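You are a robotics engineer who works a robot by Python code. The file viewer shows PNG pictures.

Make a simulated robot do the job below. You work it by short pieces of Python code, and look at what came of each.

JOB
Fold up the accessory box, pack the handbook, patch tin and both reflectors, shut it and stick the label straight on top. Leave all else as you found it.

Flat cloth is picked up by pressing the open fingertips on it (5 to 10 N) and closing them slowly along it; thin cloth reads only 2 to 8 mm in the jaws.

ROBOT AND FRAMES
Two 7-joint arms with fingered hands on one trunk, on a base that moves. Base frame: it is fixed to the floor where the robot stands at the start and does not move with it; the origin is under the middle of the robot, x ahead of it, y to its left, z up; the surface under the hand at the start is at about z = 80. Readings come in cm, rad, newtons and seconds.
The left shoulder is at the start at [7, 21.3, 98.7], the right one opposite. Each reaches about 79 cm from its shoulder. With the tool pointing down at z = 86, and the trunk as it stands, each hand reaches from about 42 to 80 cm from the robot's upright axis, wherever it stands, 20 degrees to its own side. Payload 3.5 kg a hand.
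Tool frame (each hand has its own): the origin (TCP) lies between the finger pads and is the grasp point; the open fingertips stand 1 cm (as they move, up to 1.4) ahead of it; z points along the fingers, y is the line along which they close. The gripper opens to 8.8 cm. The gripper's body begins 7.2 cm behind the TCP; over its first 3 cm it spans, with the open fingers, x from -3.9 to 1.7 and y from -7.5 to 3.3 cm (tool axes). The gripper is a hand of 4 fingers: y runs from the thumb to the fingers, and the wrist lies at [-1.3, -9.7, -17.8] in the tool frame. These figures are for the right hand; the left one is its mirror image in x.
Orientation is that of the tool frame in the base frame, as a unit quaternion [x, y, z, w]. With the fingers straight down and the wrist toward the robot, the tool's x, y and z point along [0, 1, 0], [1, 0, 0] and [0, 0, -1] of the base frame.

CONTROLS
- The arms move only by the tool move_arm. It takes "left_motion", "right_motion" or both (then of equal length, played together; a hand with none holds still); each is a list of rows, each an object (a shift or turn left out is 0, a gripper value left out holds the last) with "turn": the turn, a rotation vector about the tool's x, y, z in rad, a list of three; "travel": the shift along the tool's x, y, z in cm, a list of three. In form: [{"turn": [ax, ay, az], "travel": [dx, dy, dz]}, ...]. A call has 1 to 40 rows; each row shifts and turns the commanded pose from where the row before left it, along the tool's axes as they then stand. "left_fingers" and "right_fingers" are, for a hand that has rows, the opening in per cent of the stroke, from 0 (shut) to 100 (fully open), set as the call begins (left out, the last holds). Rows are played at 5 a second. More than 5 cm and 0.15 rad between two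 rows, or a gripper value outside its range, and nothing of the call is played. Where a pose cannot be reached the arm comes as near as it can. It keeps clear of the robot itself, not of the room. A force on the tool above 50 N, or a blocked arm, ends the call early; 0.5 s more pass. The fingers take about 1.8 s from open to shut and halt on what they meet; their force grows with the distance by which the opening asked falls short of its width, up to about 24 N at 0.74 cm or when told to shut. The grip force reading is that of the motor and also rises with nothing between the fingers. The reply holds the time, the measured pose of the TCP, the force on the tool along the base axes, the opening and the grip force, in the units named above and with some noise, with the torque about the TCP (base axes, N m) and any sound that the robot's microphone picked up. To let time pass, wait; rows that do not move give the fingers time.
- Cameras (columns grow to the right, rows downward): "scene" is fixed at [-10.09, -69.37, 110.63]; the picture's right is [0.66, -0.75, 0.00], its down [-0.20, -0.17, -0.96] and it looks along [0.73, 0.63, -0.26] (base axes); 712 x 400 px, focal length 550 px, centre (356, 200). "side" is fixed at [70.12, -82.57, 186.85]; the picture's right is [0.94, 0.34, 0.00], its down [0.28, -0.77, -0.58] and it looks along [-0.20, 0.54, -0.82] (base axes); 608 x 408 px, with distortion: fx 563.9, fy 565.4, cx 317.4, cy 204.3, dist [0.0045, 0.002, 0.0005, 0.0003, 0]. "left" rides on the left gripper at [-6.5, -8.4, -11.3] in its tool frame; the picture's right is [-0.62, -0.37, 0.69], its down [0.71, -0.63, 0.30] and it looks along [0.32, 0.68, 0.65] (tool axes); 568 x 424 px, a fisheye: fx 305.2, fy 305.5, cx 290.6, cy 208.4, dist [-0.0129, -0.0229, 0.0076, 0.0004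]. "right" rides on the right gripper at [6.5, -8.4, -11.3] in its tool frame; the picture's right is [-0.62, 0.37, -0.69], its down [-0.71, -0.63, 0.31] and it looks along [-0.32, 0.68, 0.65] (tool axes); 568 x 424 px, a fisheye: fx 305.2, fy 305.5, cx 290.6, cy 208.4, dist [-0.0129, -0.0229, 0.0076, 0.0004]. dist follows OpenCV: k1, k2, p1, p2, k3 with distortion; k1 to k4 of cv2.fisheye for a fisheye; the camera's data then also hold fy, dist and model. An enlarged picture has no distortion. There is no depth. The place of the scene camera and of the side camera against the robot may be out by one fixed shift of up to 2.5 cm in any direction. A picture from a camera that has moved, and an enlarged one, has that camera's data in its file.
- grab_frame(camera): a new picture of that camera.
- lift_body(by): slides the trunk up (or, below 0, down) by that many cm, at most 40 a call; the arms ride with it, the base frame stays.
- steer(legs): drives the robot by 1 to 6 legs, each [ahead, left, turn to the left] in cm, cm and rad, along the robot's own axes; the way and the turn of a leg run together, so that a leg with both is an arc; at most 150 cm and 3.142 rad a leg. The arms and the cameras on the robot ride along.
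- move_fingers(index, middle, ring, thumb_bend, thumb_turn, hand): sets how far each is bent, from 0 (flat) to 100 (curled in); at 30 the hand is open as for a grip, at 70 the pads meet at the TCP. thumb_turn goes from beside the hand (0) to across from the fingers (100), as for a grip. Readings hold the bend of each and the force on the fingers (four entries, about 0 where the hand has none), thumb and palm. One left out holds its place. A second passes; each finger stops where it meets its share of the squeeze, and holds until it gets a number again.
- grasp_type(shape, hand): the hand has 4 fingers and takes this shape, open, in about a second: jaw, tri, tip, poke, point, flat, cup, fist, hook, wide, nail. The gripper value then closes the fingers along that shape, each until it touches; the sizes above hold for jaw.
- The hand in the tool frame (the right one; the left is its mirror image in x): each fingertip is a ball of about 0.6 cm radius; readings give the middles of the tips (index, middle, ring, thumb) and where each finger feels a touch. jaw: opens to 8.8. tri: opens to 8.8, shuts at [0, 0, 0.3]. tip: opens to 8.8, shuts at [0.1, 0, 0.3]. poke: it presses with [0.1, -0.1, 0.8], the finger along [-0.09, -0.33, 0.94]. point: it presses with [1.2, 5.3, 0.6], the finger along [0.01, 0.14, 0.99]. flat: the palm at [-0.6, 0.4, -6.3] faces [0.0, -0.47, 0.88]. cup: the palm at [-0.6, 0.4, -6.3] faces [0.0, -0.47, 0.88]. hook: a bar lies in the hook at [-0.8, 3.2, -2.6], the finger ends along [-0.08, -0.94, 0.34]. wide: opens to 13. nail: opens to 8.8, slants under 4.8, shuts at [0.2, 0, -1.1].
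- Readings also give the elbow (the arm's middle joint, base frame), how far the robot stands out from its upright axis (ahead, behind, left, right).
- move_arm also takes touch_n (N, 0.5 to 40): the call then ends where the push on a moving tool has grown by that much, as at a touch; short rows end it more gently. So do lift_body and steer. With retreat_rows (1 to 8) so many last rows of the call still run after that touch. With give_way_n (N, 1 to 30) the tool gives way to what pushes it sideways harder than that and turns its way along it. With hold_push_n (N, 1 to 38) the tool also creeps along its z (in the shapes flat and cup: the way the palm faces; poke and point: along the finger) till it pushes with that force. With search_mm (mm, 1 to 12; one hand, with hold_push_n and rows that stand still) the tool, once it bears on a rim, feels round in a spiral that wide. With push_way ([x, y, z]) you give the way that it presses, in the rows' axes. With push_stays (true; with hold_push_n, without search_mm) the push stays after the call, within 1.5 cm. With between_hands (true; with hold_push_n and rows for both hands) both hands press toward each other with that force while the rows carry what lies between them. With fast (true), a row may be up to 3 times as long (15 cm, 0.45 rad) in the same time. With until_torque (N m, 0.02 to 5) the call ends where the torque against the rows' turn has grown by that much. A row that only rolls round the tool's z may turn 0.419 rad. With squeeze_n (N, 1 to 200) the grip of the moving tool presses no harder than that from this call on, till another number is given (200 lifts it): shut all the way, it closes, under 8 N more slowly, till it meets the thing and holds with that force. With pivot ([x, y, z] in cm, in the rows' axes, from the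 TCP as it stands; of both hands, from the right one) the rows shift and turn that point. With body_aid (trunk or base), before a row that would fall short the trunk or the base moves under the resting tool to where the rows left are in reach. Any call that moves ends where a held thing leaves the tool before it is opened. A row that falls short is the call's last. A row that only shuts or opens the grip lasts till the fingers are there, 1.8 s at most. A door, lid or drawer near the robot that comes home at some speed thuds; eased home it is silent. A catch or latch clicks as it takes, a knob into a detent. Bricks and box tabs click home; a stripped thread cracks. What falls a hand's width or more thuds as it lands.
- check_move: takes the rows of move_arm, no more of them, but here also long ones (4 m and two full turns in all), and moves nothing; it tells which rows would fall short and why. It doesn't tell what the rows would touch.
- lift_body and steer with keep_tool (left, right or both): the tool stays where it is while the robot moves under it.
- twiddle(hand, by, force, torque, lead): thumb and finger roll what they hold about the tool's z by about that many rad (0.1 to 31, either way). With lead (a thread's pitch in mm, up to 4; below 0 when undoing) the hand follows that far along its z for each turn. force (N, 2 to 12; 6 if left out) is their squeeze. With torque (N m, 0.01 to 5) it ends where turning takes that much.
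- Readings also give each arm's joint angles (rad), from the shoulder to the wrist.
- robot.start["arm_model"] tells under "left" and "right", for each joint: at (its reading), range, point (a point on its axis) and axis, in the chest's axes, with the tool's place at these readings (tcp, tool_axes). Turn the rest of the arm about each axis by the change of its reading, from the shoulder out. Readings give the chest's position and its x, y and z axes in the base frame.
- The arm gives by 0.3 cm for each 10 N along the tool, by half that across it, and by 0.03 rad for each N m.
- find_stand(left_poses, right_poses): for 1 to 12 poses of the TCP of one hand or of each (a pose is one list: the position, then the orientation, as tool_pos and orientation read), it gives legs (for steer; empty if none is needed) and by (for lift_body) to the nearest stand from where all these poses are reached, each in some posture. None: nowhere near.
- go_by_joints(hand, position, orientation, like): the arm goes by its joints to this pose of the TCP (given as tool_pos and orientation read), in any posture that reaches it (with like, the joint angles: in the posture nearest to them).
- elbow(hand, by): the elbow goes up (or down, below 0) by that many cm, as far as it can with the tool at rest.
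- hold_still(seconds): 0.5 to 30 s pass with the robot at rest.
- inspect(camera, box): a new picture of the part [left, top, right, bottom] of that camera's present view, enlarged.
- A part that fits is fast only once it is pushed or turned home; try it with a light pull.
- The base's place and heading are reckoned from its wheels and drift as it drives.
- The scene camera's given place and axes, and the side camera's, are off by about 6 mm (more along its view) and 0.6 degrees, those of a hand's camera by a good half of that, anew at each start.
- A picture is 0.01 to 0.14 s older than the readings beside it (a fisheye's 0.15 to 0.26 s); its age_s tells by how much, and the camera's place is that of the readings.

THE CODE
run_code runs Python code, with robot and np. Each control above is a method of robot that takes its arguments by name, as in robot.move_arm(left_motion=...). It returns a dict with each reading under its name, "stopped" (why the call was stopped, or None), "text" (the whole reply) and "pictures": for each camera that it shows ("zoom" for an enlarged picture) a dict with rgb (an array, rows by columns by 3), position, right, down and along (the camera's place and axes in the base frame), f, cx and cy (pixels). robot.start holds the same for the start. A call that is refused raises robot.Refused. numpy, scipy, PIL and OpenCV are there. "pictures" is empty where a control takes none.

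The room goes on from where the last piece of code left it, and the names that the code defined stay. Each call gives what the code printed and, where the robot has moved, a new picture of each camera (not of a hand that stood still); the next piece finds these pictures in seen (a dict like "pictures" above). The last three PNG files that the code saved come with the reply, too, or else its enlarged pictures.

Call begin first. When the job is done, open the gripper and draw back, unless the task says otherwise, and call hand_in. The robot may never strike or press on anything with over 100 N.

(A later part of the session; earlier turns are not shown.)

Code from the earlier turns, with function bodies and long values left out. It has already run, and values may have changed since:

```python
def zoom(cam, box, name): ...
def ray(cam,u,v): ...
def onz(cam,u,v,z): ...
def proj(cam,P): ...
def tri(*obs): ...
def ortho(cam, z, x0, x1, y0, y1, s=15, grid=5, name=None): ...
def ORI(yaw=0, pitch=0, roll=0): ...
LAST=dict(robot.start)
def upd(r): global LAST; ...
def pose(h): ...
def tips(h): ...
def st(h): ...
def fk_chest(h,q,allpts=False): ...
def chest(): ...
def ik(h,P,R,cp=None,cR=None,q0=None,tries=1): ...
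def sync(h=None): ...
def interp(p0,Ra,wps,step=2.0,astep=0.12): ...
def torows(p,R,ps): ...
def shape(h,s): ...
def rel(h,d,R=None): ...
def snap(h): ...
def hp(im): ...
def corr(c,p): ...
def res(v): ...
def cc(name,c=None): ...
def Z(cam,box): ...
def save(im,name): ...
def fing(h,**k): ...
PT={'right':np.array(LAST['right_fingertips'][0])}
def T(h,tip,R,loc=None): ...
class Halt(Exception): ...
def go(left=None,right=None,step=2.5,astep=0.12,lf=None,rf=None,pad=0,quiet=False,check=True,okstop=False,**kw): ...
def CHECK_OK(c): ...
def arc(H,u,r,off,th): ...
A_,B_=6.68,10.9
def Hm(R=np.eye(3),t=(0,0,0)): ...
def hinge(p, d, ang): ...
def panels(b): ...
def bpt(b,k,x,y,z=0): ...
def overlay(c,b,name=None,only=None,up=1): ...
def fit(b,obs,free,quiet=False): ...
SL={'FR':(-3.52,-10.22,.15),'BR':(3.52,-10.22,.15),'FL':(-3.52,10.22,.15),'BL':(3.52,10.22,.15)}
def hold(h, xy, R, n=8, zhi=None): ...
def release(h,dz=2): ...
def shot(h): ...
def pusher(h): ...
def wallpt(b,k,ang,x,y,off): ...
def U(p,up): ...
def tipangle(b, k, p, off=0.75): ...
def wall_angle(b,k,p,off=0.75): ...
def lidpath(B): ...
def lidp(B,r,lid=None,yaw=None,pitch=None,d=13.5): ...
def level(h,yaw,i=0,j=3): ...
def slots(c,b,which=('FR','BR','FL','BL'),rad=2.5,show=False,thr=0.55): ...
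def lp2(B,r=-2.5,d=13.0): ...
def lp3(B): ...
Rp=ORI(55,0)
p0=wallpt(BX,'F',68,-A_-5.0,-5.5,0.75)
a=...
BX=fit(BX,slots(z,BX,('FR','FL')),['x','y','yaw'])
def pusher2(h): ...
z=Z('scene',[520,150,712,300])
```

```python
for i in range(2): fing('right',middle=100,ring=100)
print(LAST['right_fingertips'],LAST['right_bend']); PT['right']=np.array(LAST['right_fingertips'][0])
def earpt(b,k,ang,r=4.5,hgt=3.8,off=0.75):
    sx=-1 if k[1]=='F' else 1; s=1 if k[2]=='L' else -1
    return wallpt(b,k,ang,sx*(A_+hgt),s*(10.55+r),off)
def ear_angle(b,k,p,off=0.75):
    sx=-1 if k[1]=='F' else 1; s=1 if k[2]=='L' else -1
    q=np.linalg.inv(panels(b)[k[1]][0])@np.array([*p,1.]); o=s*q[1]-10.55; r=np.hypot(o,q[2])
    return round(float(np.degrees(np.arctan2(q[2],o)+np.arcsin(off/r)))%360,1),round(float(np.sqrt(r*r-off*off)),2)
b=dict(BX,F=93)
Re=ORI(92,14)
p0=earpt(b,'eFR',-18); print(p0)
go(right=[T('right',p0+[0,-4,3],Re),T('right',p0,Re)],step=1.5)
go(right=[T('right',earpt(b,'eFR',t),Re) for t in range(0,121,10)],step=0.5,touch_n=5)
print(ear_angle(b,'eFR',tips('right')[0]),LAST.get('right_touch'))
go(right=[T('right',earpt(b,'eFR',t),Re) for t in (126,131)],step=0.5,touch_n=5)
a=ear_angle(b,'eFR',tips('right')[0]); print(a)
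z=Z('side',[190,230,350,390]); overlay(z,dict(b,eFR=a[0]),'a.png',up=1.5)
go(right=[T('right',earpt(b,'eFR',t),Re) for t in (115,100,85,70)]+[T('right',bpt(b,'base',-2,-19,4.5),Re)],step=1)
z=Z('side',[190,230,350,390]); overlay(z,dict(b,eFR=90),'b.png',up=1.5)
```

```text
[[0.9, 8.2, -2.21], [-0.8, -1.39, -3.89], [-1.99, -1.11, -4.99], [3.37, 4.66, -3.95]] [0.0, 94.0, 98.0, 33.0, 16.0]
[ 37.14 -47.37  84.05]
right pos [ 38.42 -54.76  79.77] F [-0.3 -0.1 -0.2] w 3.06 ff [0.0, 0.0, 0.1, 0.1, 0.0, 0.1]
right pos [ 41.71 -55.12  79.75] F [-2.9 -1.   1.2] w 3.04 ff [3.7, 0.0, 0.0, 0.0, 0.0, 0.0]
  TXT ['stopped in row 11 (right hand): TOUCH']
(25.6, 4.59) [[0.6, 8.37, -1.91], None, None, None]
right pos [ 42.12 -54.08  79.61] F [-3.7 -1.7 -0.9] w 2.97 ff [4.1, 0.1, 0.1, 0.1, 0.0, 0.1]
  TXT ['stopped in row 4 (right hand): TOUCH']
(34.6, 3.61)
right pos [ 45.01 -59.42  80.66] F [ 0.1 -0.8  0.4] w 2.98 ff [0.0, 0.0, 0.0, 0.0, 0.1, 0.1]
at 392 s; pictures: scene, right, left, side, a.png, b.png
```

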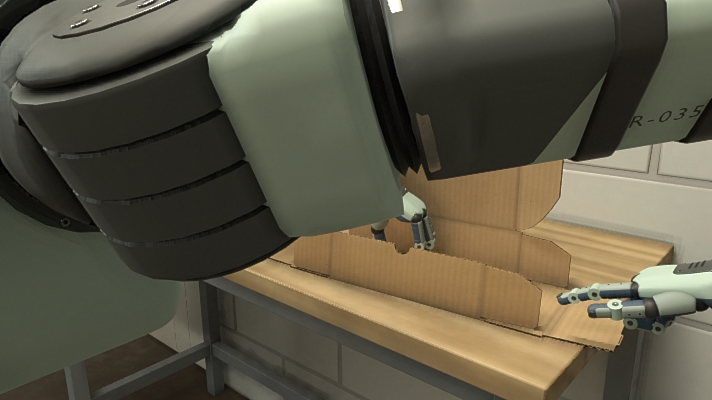

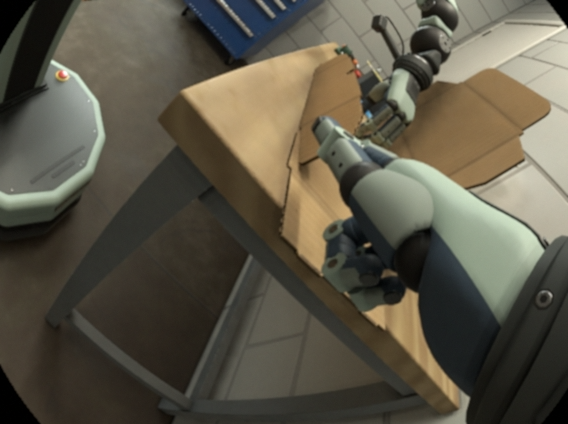

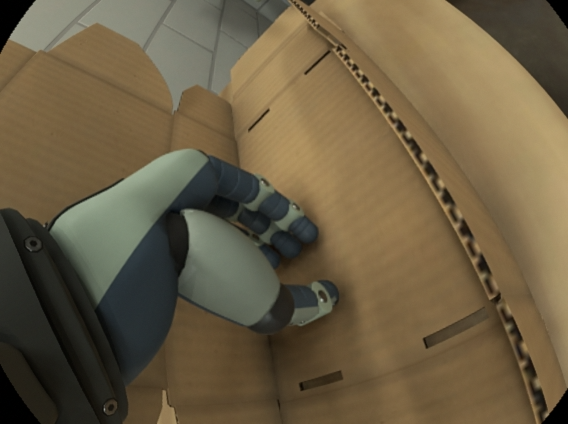

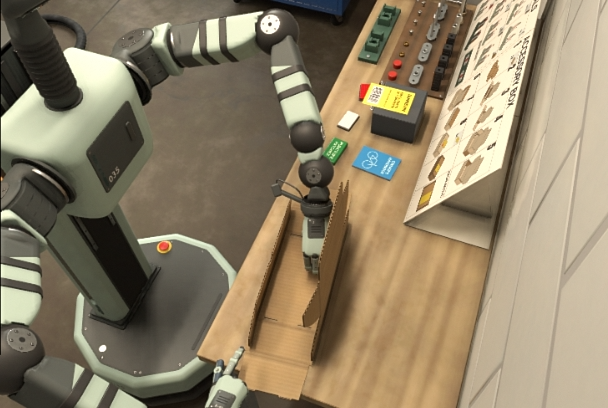

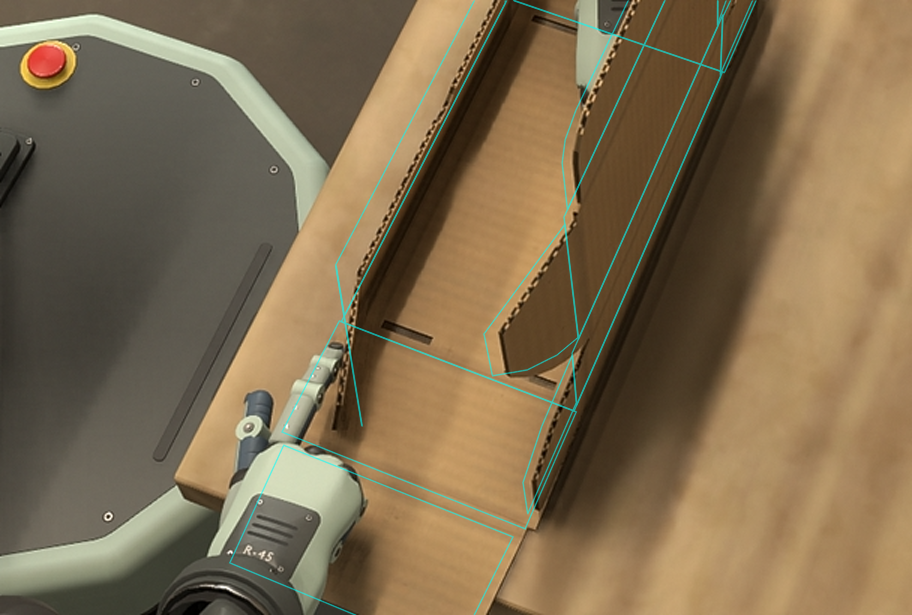

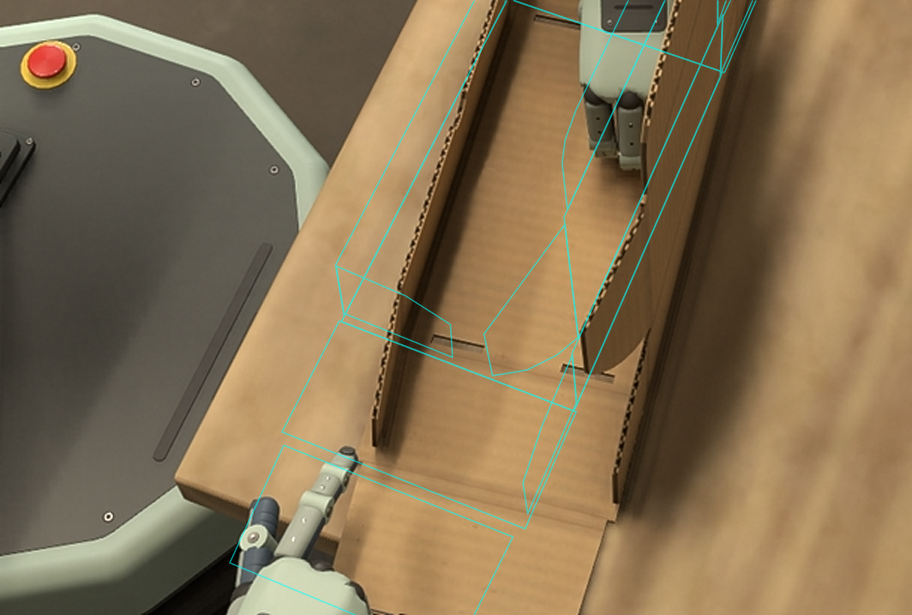

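```python
_go2=go
def go(*a,touch_ok=False,**k):
    r=_go2(*a,**k)
    if r['stopped'] and 'as was asked' in r['stopped'] and not touch_ok and not k.get('okstop'): raise Halt('unexpected touch')
    return r
_fit=fit
def fit(b,obs,free,quiet=False):
    if 2*len(obs)<len(free): print('fit: too few observations',len(obs)); return b
    return _fit(b,obs,free,quiet)
go(right=[rel('right',(0,-3,5))],step=1.5)
BX.update(x=48,y=-32.8,yaw=8)
z=Z('side',[180,170,410,400]); BX=fit(BX,slots(z,BX,('FR','BR','FL'),show=True),['x','y','yaw']); overlay(z,dict(BX,F=96),'a.png',up=1.5)
z=Z('scene',[280,130,640,380]); overlay(z,dict(BX,F=96),'b.png',up=1.5)
print(LAST['left_contact_force'],tips('left'))
```

```text
right pos [ 45.12 -62.2   85.54] F [ 0.  -0.1  0.5] w 3.0 ff [0.0, 0.0, 0.0, 0.0, 0.0, 0.1]
FR 0.35 [ 0.35  0.8  -0.  ]
BR 0.39 [-0.55  0.6  -0.  ]
FL 0.38 [ 0.    0.75 -0.  ]
fit: too few observations 0
[3.9, 1.9, 15.0] [[ 49.   -29.2   81.01]
 [ 50.29 -28.96  81.02]
 [ 51.62 -28.6   81.32]
 [ 48.54 -25.79  81.19]]
at 393 s; pictures: scene, right, side, a.png, b.png
```

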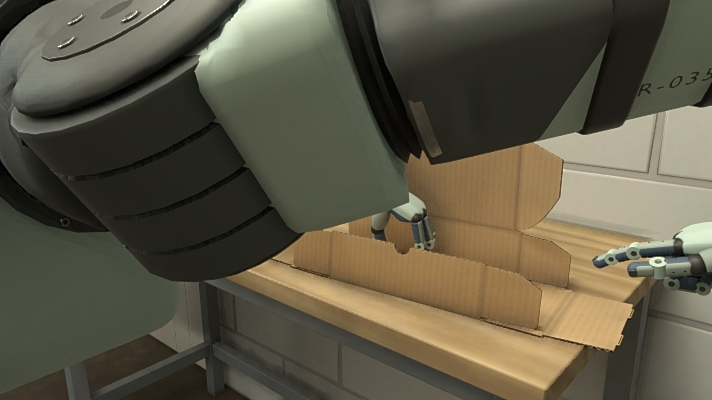

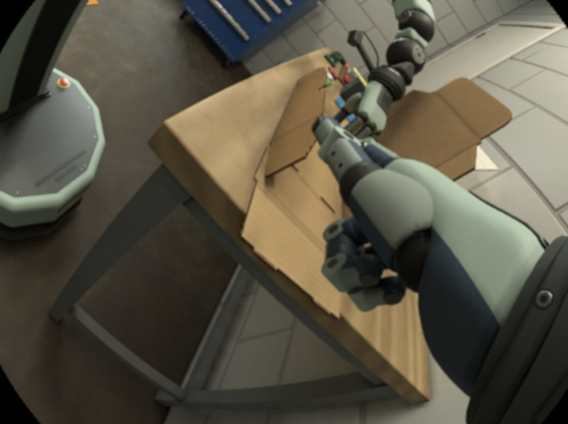

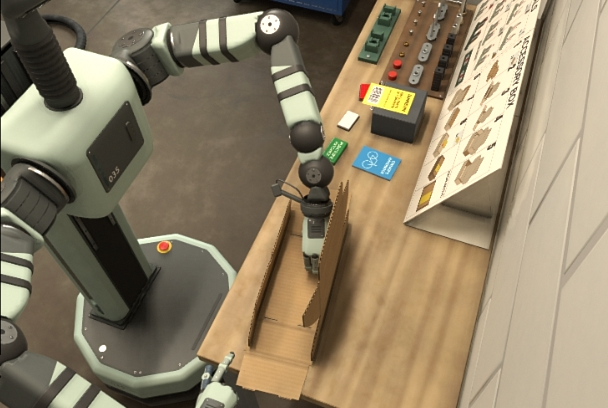

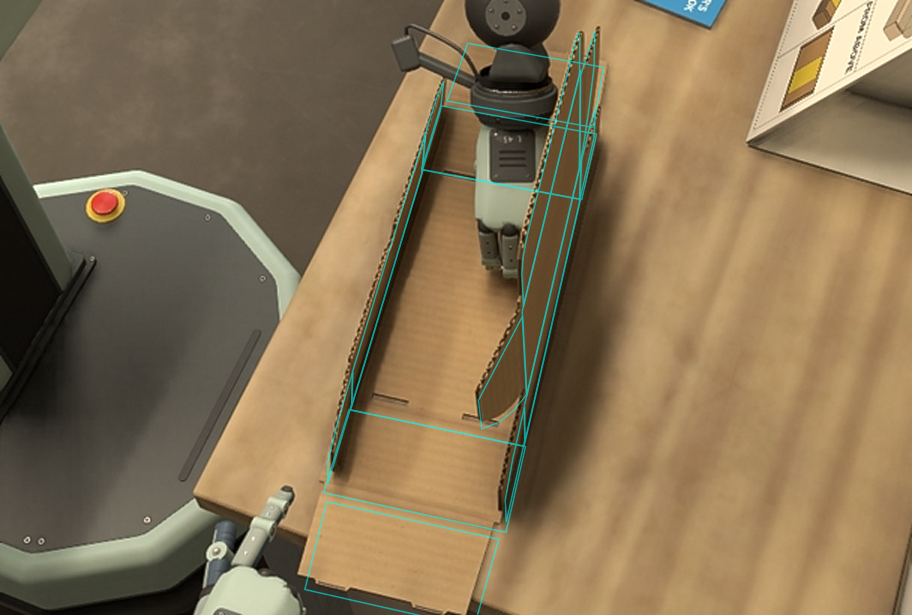

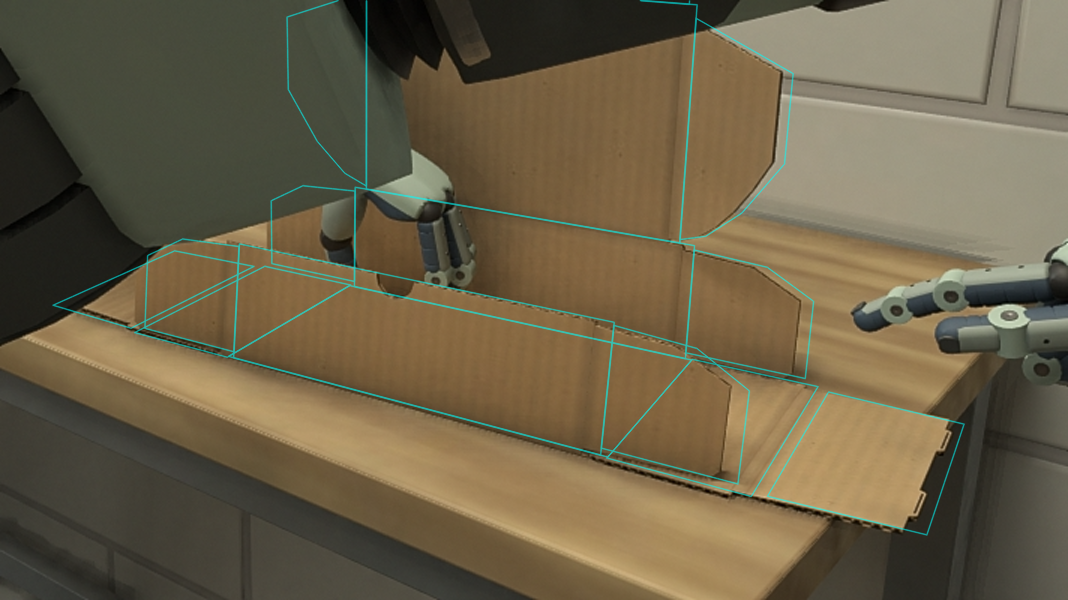

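```python
release('left',1.5)
zs=Z('side',[180,170,410,400]); zc=Z('scene',[280,130,640,380])
BX=fit(BX,[(zs,'base',SL['FR'],U((390,399),1.5)),(zs,'IR',(-6.1,-24.5,.15),U((300,571),1.5)),(zc,'IR',(6.1,-24.5,.15),U((952,419),1.5)),(zc,'base',(-A_,10.55,0),U((218,356),1.5))],['x','y','yaw'])
BX['F']=95
overlay(zs,BX,'a.png',up=1.5); overlay(zc,BX,'b.png',up=1.5)
```

```text
!! off left 1.06 0.013 [-0.46  0.05 -0.95]
{'x': 47.63, 'y': -32.12, 'yaw': 7.26} res [ 0.2 -0.4 -0.3  2.9 -2.8  2.1  1.3 -0.7]
at 394 s; pictures: scene, left, side, a.png, b.png
```

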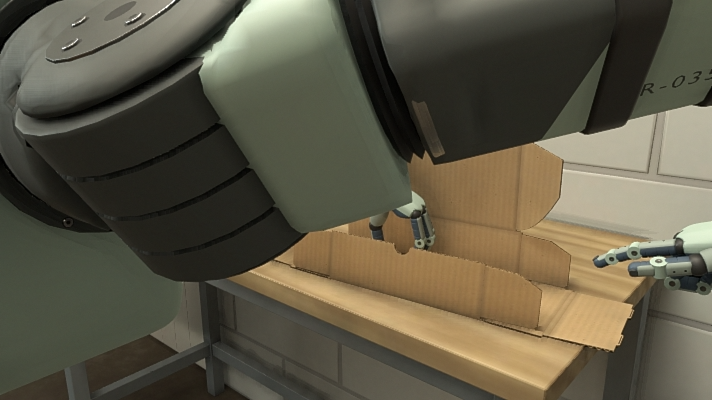

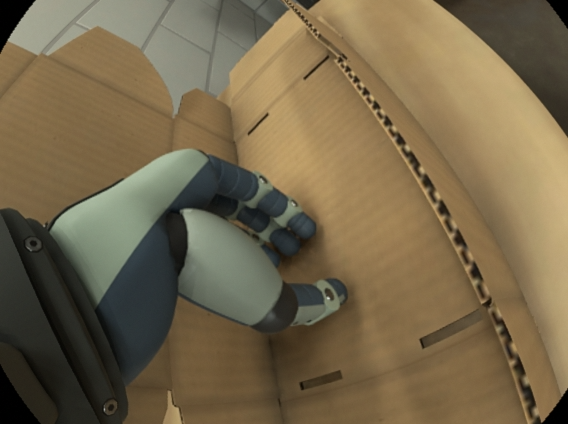

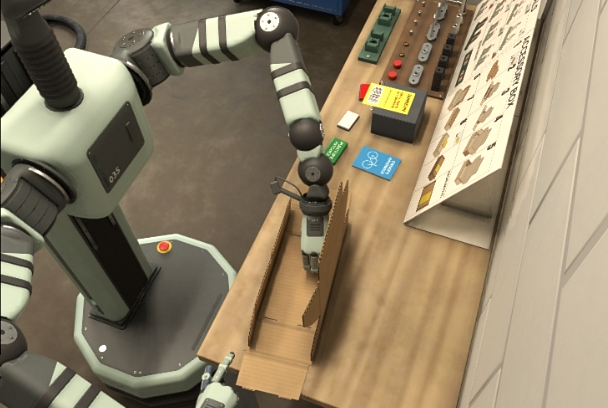

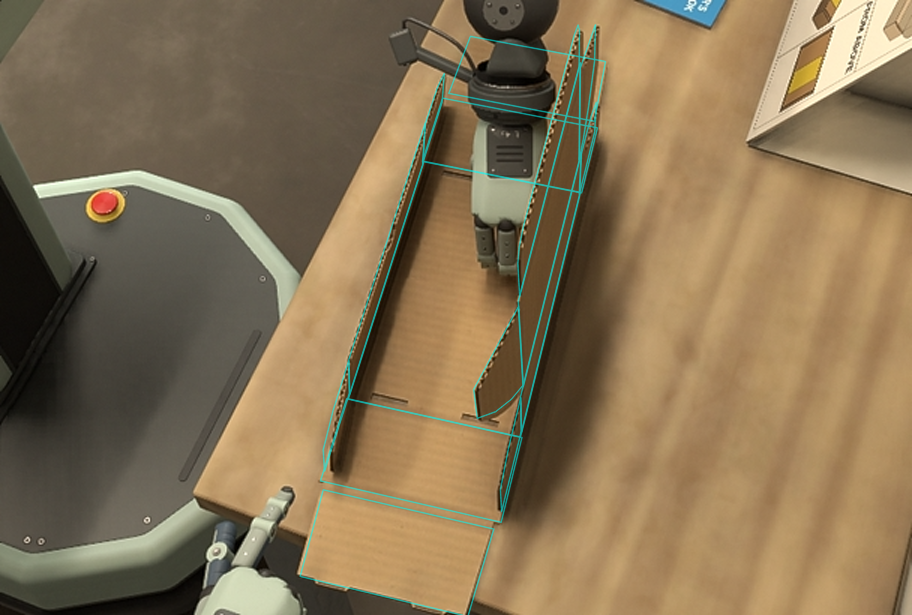

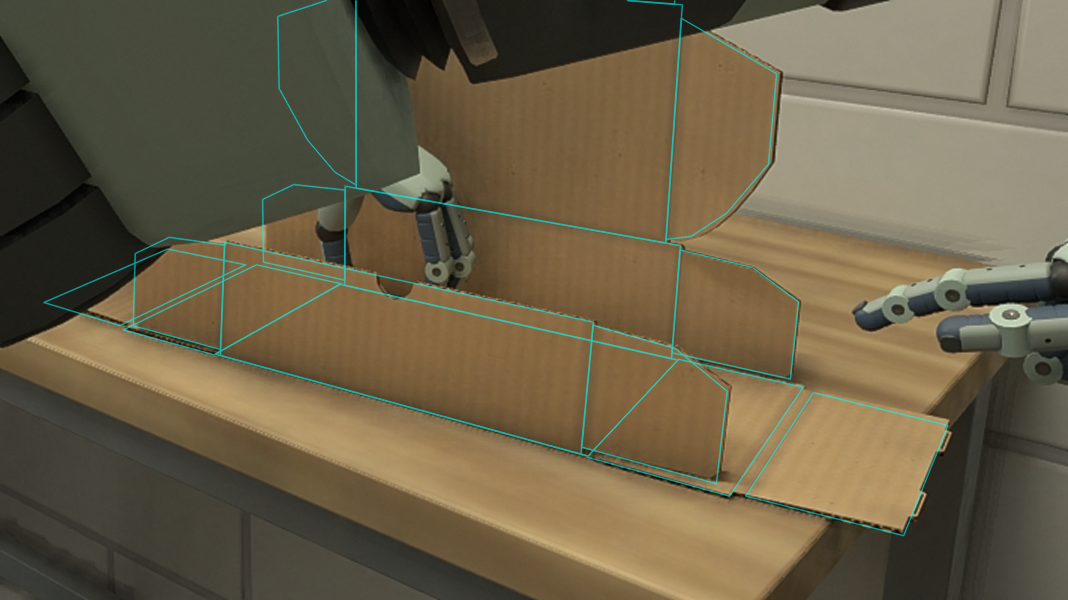

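```python
def release(h,dz=2):
    sync(h); tgt=rel(h,(0,0,dz))
    for i in range(4):
        r=go(**{h:[tgt]},step=0.7,quiet=True,okstop=True,check=False); sync(h)
        if not r['stopped'] and abs(pose(h)[0][2]-tgt[0][2])<0.35: break
release('left',1.0); go(left=[],lf=35,pad=3,quiet=True,okstop=True); print(LAST['left_fingertips'])
Rh=ORI(-68+BX['yaw'],0); p=bpt(BX,'base',1.4,4.0)
hold('left',p[:2],Rh,n=16)
b=dict(BX,F=93)
def earpose(h,b,k,t,yaw):
    hg=np.interp(t,[8,60,100],[1.45,3.3,3.8]); pit=np.interp(t,[8,60,100],[0,9,14])
    return T(h,earpt(b,k,t,4.9,hg),ORI(yaw+b['yaw'],pit))
P,R=earpose('right',b,'eFR',-16,88)
go(right=[(P+[0,-4,4],R),(P+[0,-1,1.5],R),(P,R)],step=1.2)
print(tips('right'))
go(right=[earpose('right',b,'eFR',t,88) for t in range(-8,41,8)],step=0.4,touch_n=4.5)
print(ear_angle(b,'eFR',tips('right')[0]),LAST.get('right_touch'))
z=Z('side',[190,230,350,390]); overlay(z,dict(b,eFR=38),'a.png',up=1.5)
```

```text
[[-0.56, 2.24, 0.26], [0.91, 2.24, 0.35], [2.29, 2.15, 0.0], [-0.02, -2.18, 0.16]]
  TXT ['stopped in row 8 (left hand): TOUCH']
left pos [ 48.7  -28.26  81.2 ] F [ 0.7  0.6 13.5] w 2.55 ff [7.3, 1.3, 0.0, 0.0, 5.1, 0.1]
right pos [ 42.61 -56.15  79.63] F [-0.4  0.2 -0.1] w 3.0 ff [0.1, 0.1, 0.0, 0.0, 0.1, 0.0]
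[[ 40.93 -48.16  81.8 ]
 [ 43.52 -56.7   84.41]
 [ 44.81 -56.74  84.93]
 [ 38.84 -51.83  83.6 ]]
right pos [ 47.07 -55.34  79.86] F [-0.9 -0.6  0.2] w 3.03 ff [0.9, 0.0, 0.0, 0.0, 0.0, 0.0]
(36.1, 5.04) [[0.61, 8.78, -2.11], None, None, None]
at 406 s; pictures: scene, right, left, side, a.png
```

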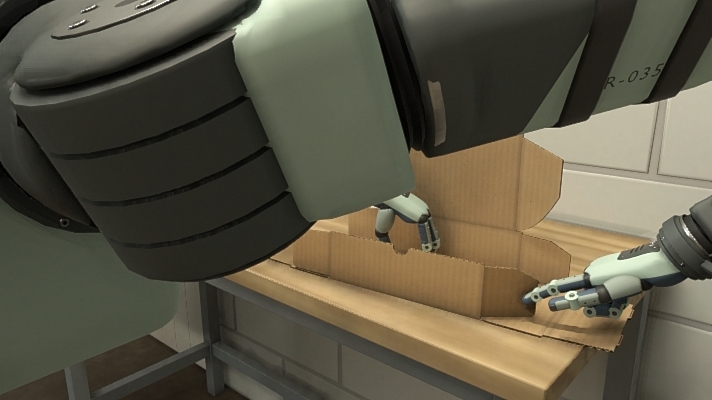

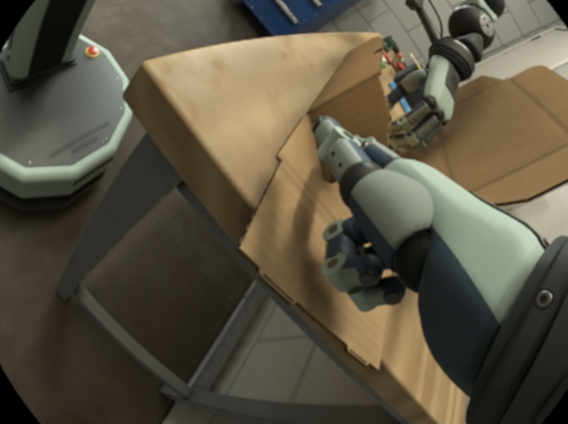

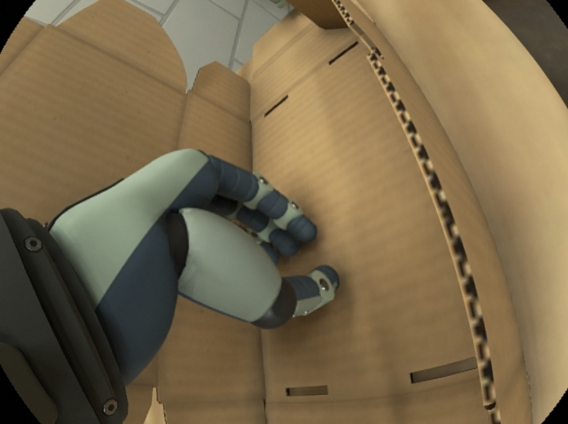

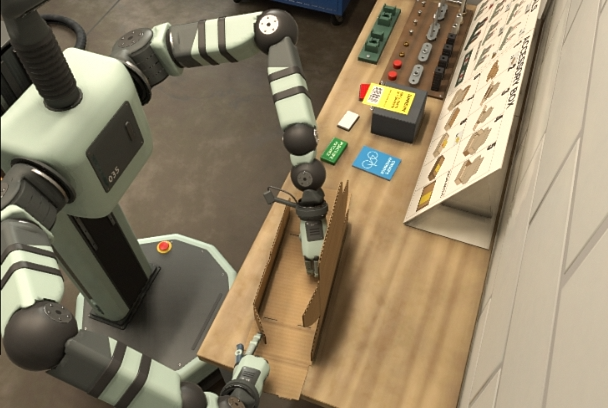

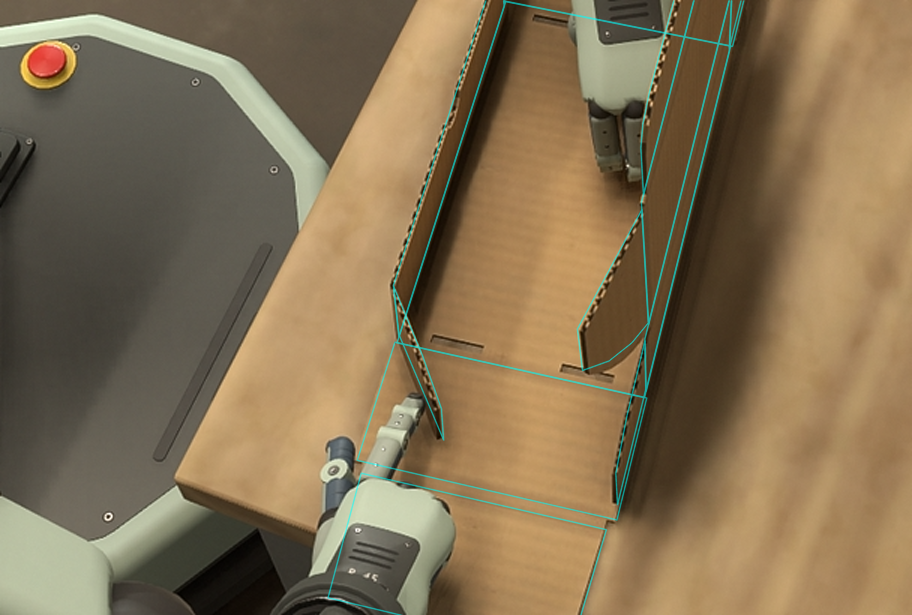

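```python
go(right=[earpose('right',b,'eFR',t,88) for t in list(range(48,129,8))+[131]],step=0.45,touch_n=4.5)
a=ear_angle(b,'eFR',tips('right')[0]); print(a,LAST.get('right_touch'))
z=Z('side',[190,230,350,390]); overlay(z,dict(b,eFR=a[0]),'a.png',up=1.5)
go(right=[earpose('right',b,'eFR',t,88) for t in (115,100,85,72)]+[T('right',bpt(b,'base',-2,-19,4.5),ORI(92,10))],step=1)
z=Z('side',[190,230,350,390]); overlay(z,dict(b,eFR=90),'b.png',up=1.5)
```

```text
right pos [ 47.86 -47.55  79.47] F [ 1.4  0.1 -0.1] w 2.92 ff [0.9, 0.0, 0.1, 0.1, 0.0, 0.0]
(136.3, 4.65) [[1.84, 9.03, -2.55], None, None, None]
right pos [ 49.16 -58.8   80.94] F [-0.5  0.3 -0.1] w 3.02 ff [0.0, 0.0, 0.1, 0.0, 0.1, 0.1]
at 415 s; pictures: scene, right, side, a.png, b.png
```

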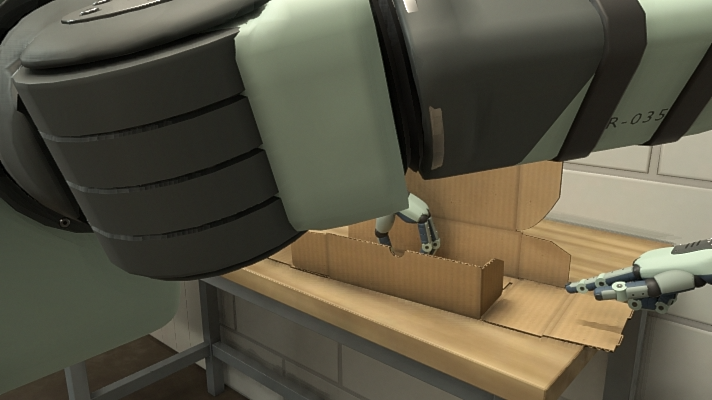

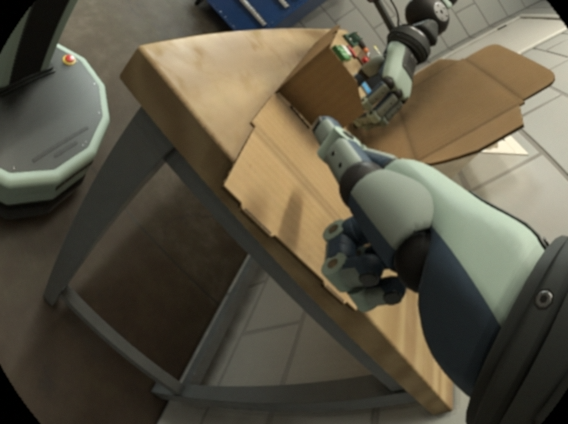

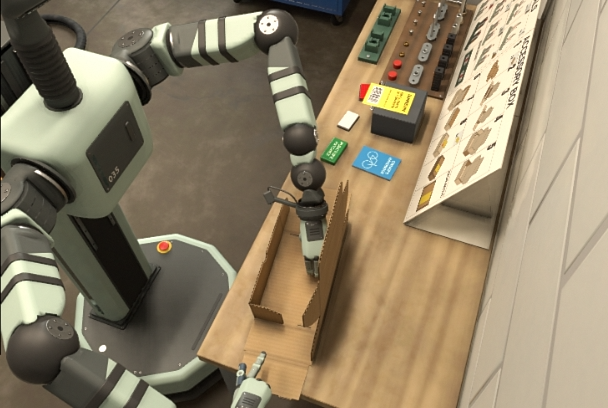

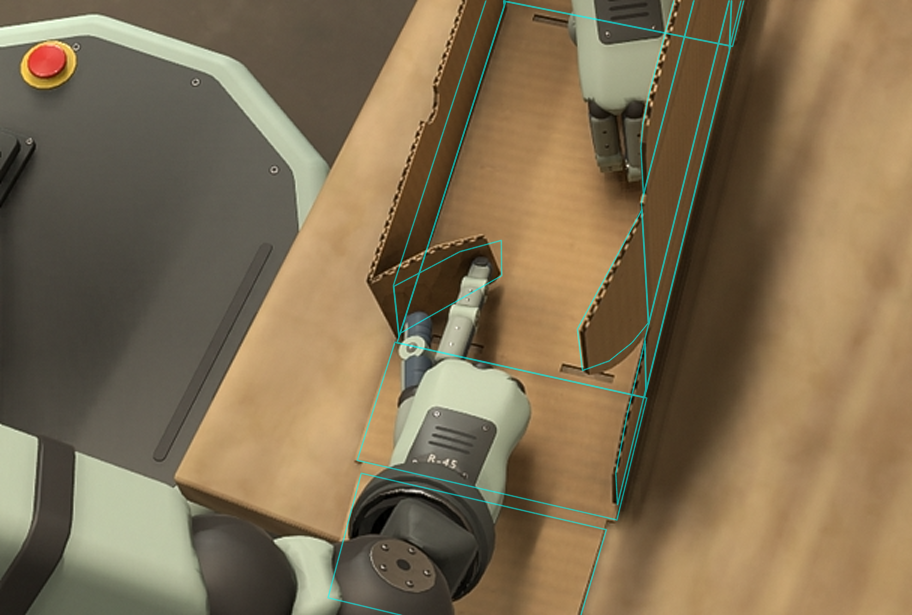

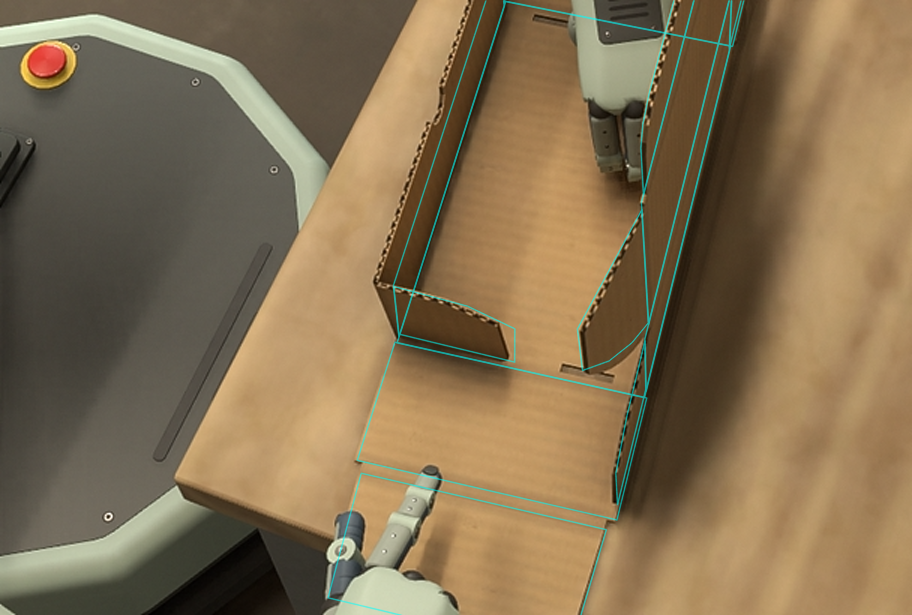

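```python
BX.update(F=85,eFR=87); b=dict(BX,B=90)
def eb(t): return earpose('right',b,'eBR',t,np.interp(t,[0,110],[76,93]))
P,R=eb(-18)
go(right=[(P+[-0.3,-4.5,2.5],R),(P+[0,-3.5,0.3],R),(P,R)],step=1.2)
print(tips('right'))
go(right=[eb(t) for t in range(-8,41,8)],step=0.4,touch_n=4.5)
print(ear_angle(b,'eBR',tips('right')[0]),LAST.get('right_touch'))
go(right=[eb(t) for t in list(range(48,129,8))+[131]],step=0.45,touch_n=4.5)
a=ear_angle(b,'eBR',tips('right')[0]); print(a,LAST.get('right_touch'))
z=Z('side',[190,230,350,390]); overlay(z,dict(b,eBR=a[0]),'a.png',up=1.5)
go(right=[eb(t) for t in (115,100,85,72)]+[T('right',bpt(b,'base',2,-19,4.5),ORI(92,10))],step=1)
z=Z('side',[190,230,350,390]); overlay(z,dict(b,eBR=90),'b.png',up=1.5)
```

```text
right pos [ 58.23 -53.96  79.3 ] F [-0.1 -0.4  0.5] w 3.03 ff [0.0, 0.0, 0.1, 0.0, 0.0, 0.0]
[[ 58.25 -45.8   81.38]
 [ 58.99 -54.67  84.08]
 [ 60.24 -54.98  84.61]
 [ 55.44 -48.92  83.24]]
right pos [ 54.46 -54.09  79.53] F [ 0.9 -1.2 -0.3] w 3.03 ff [0.9, 0.0, 0.1, 0.0, 0.0, 0.0]
(40.4, 4.94) [[1.4, 8.67, -2.01], None, None, None]
right pos [ 53.26 -46.55  79.77] F [ 1.  -1.   0.7] w 3.23 ff [0.7, 0.0, 0.1, 0.0, 0.0, 0.1]
(134.4, 4.88) [[0.26, 8.78, -2.23], None, None, None]
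right pos [ 53.16 -58.38  81.07] F [-0.4 -0.7 -0.4] w 3.01 ff [0.0, 0.0, 0.1, 0.0, 0.0, 0.1]
at 432 s; pictures: scene, right, side, a.png, b.png
```

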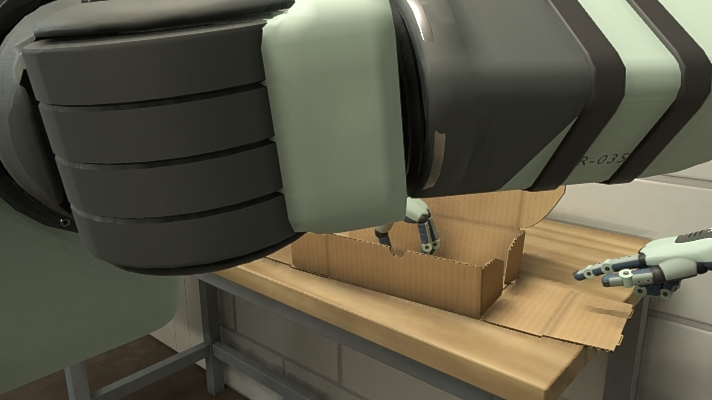

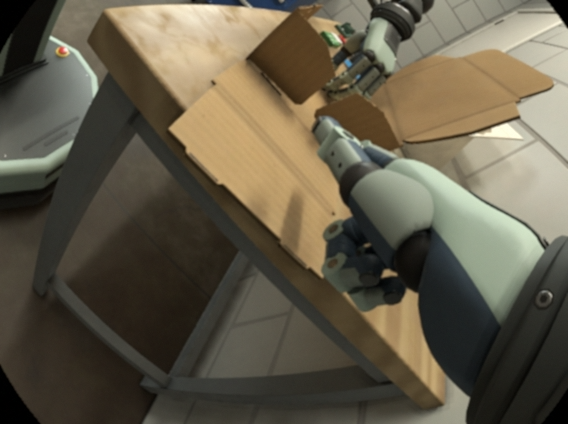

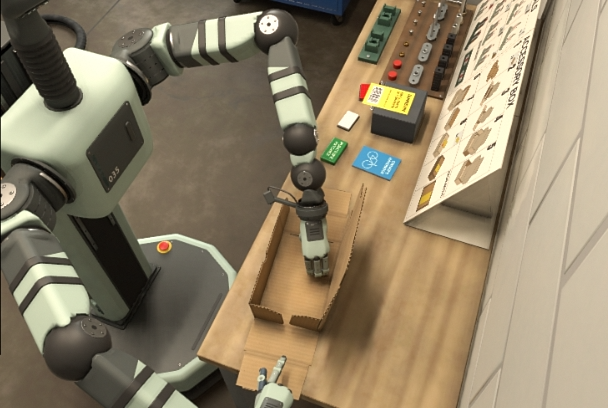

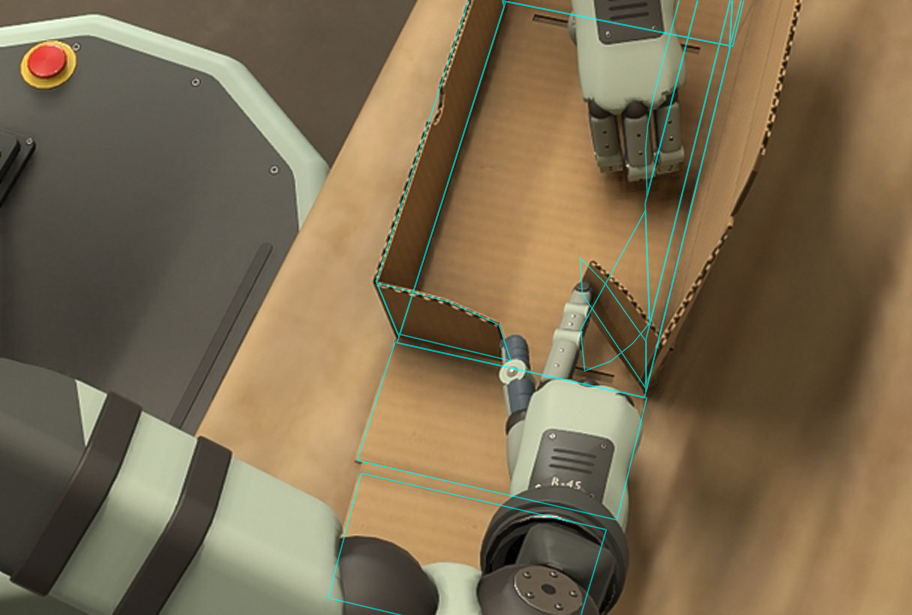

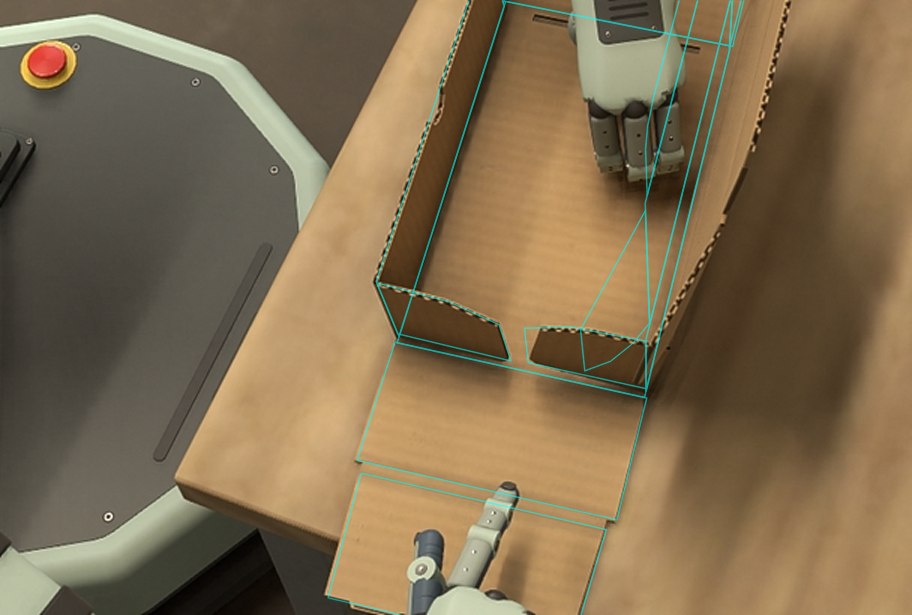

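```python
go(right=[rel('right',(-1,-4,4)),((46,-62,94),ORI(80,0))],step=1.8,quiet=True)
b=dict(BX,B=82,lid=-2,eBR=88)
c=shot('right'); overlay(c,b,'a.png',up=2)
z=Z('side',[200,170,400,370]); overlay(z,b,'b.png',up=1.5)
```

```text
at 435 s; pictures: scene, right, side, a.png, b.png
```

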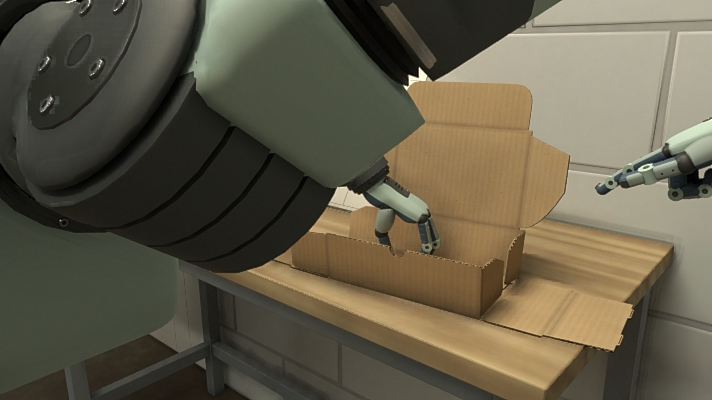

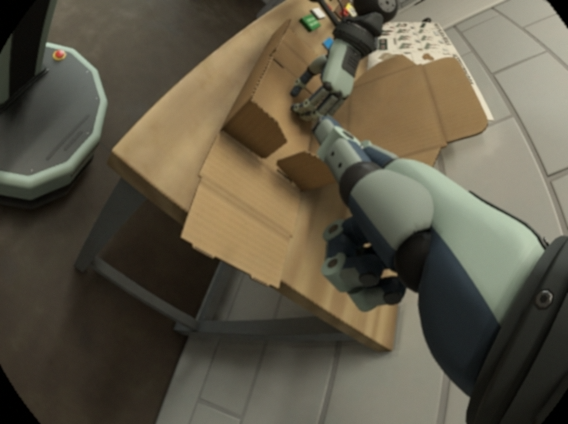

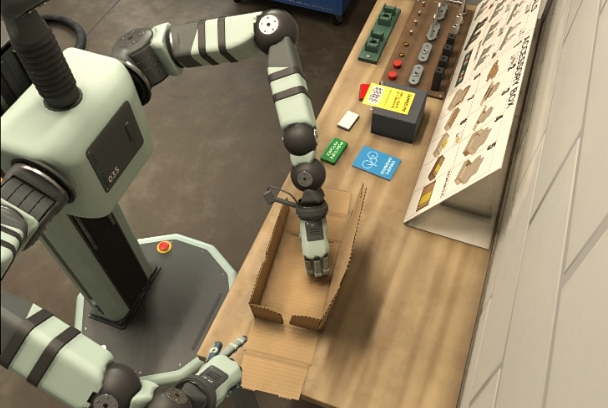

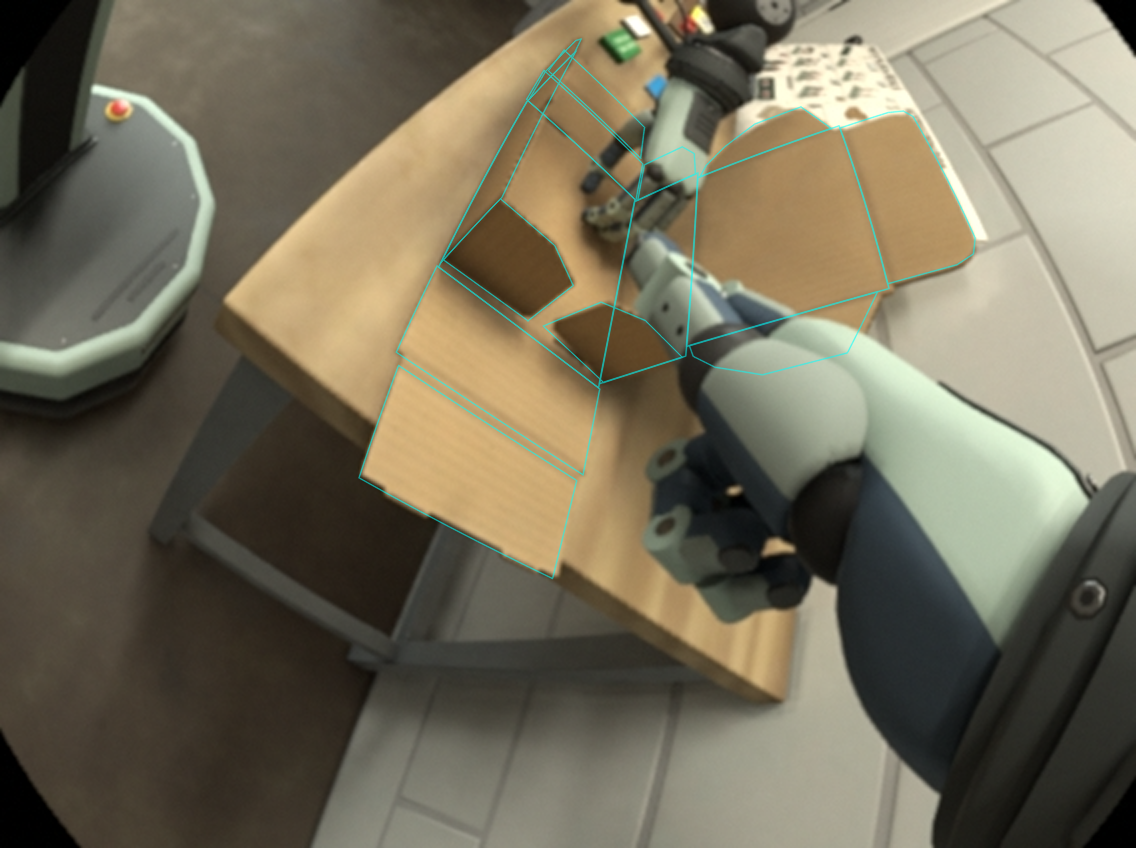

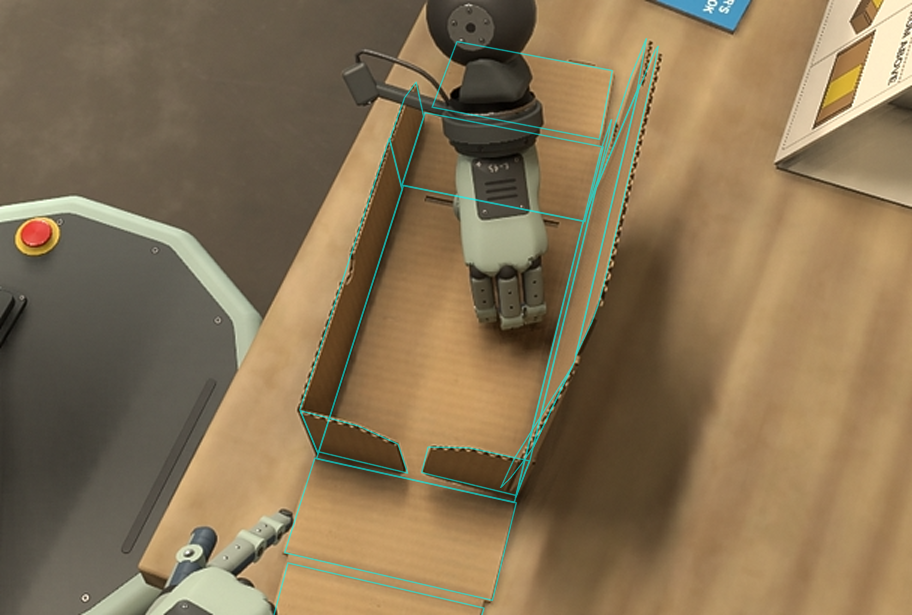

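```python
BX.update(B=82,lid=-2,eBR=88)
def sidept(b,n,S,I,r=5.2,x=-1.0,off=0.8):
    s=1 if n=='L' else -1; bb=dict(b); bb['S'+n]=S; bb['I'+n]=I
    return bpt(bb,'I'+n,x,s*(18.1+r),-off)
p0=sidept(BX,'R',0,0,5.2); print(p0, bpt(BX,'IR',-1,-24.5))
Rs=ORI(88+BX['yaw']-5,22)
go(right=[T('right',p0+[0,-4,6],Rs),T('right',p0+[0,-3.2,-0.9],Rs)],step=1.5)
go(right=[T('right',p0+[0,-0.05,-0.9],Rs)],step=0.4,touch_n=2.5)
print(tips('right'))
go(right=[T('right',sidept(BX,'R',S,min(16,S*0.45),5.2 if S<8 else 4.6),Rs) for S in (0,4,8,14,22,30)],step=0.5,touch_n=4)
print(LAST.get('right_touch'))
b=dict(BX,SR=30,IR=14); overlay(shot('right'),b,'a.png',up=2); overlay(Z('side',[200,230,380,408]),b,'b.png',up=1.5)
```

```text
[ 49.58 -55.36  79.35] [ 49.73 -56.55  80.15]
Traceback (most recent call last):
  File "code63", line 8, in <module>
    go(right=[T('right',p0+[0,-4,6],Rs),T('right',p0+[0,-3.2,-0.9],Rs)],step=1.5)
    ~~^^^^^^^^^^^^^^^^^^^^^^^^^^^^^^^^^^^^^^^^^^^^^^^^^^^^^^^^^^^^^^^^^^^^^^^^^^^
  File "code57", line 4, in go
    r=_go2(*a,**k)
  File "code20", line 13, in go
    if 'short' in c and not CHECK_OK(c): raise Halt('CHECK: '+c)
                                         ^^^^^^^^^^^^^^^^^^^^^^^
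Halt: CHECK: right hand would fall short: row 13, 14, 16 (row 13: the arm is stretched; short by 1.4 cm and 0.0 rad; the last pose is in reach with the trunk moved by -10.0 cm; with body_aid the robot looks for a place from which the rows are in reach)
right fingertips at the last pose, as now bent (base frame): [[49.5, -58.5, 78.2], [51.3, -67.6, 77.5], [52.6, -67.9, 77.9], [47.1, -62.3, 78.6]]
at 435 s; pictures: scene, side
```

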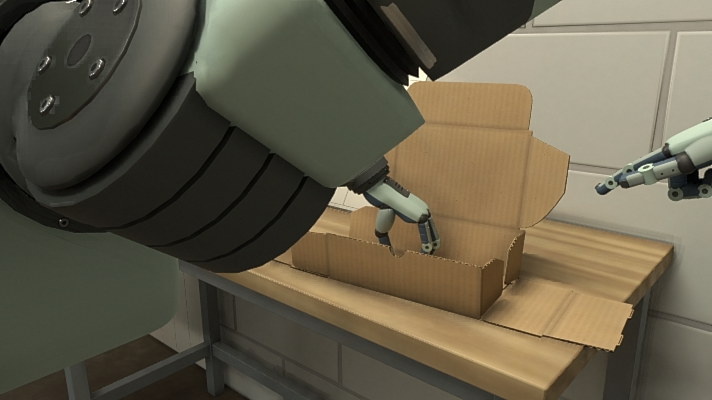

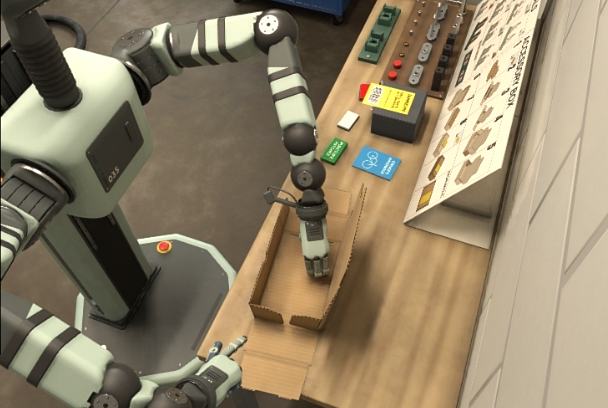

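```python
Rs=ORI(76,20)
go(right=[T('right',p0+[-0.5,-3,5],Rs),T('right',p0+[-0.5,-2.8,-0.9],Rs)],step=1.5)
go(right=[T('right',p0+[0,-0.05,-0.9],Rs)],step=0.4,touch_n=2.5)
print(tips('right'))
go(right=[T('right',sidept(BX,'R',S,min(16,S*0.45),5.2 if S<8 else 4.6),Rs) for S in (0,4,8,14,22,30)],step=0.5,touch_n=4)
print(LAST.get('right_touch'))
b=dict(BX,SR=30,IR=14); overlay(shot('right'),b,'a.png',up=2); overlay(Z('side',[200,230,380,408]),b,'b.png',up=1.5)
```

```text
right pos [ 48.3  -65.07  73.44] F [0.1 0.2 0.8] w 3.01 ff [0.1, 0.0, 0.1, 0.0, 0.0, 0.0]
right pos [ 48.83 -62.24  73.53] F [ 0.4 -0.4 -0.6] w 3.01 ff [0.1, 0.0, 0.0, 0.0, 0.0, 0.0]
[[ 49.54 -55.33  78.17]
 [ 49.12 -64.59  77.81]
 [ 50.28 -65.23  78.25]
 [ 46.31 -58.48  78.84]]
right pos [ 48.43 -59.77  81.47] F [-0.9 -0.6 -0.3] w 3.16 ff [1.2, 0.1, 0.0, 0.0, 0.0, 0.1]
[[1.14, 8.57, -1.98], None, None, None]
at 445 s; pictures: scene, right, side, a.png, b.png
```

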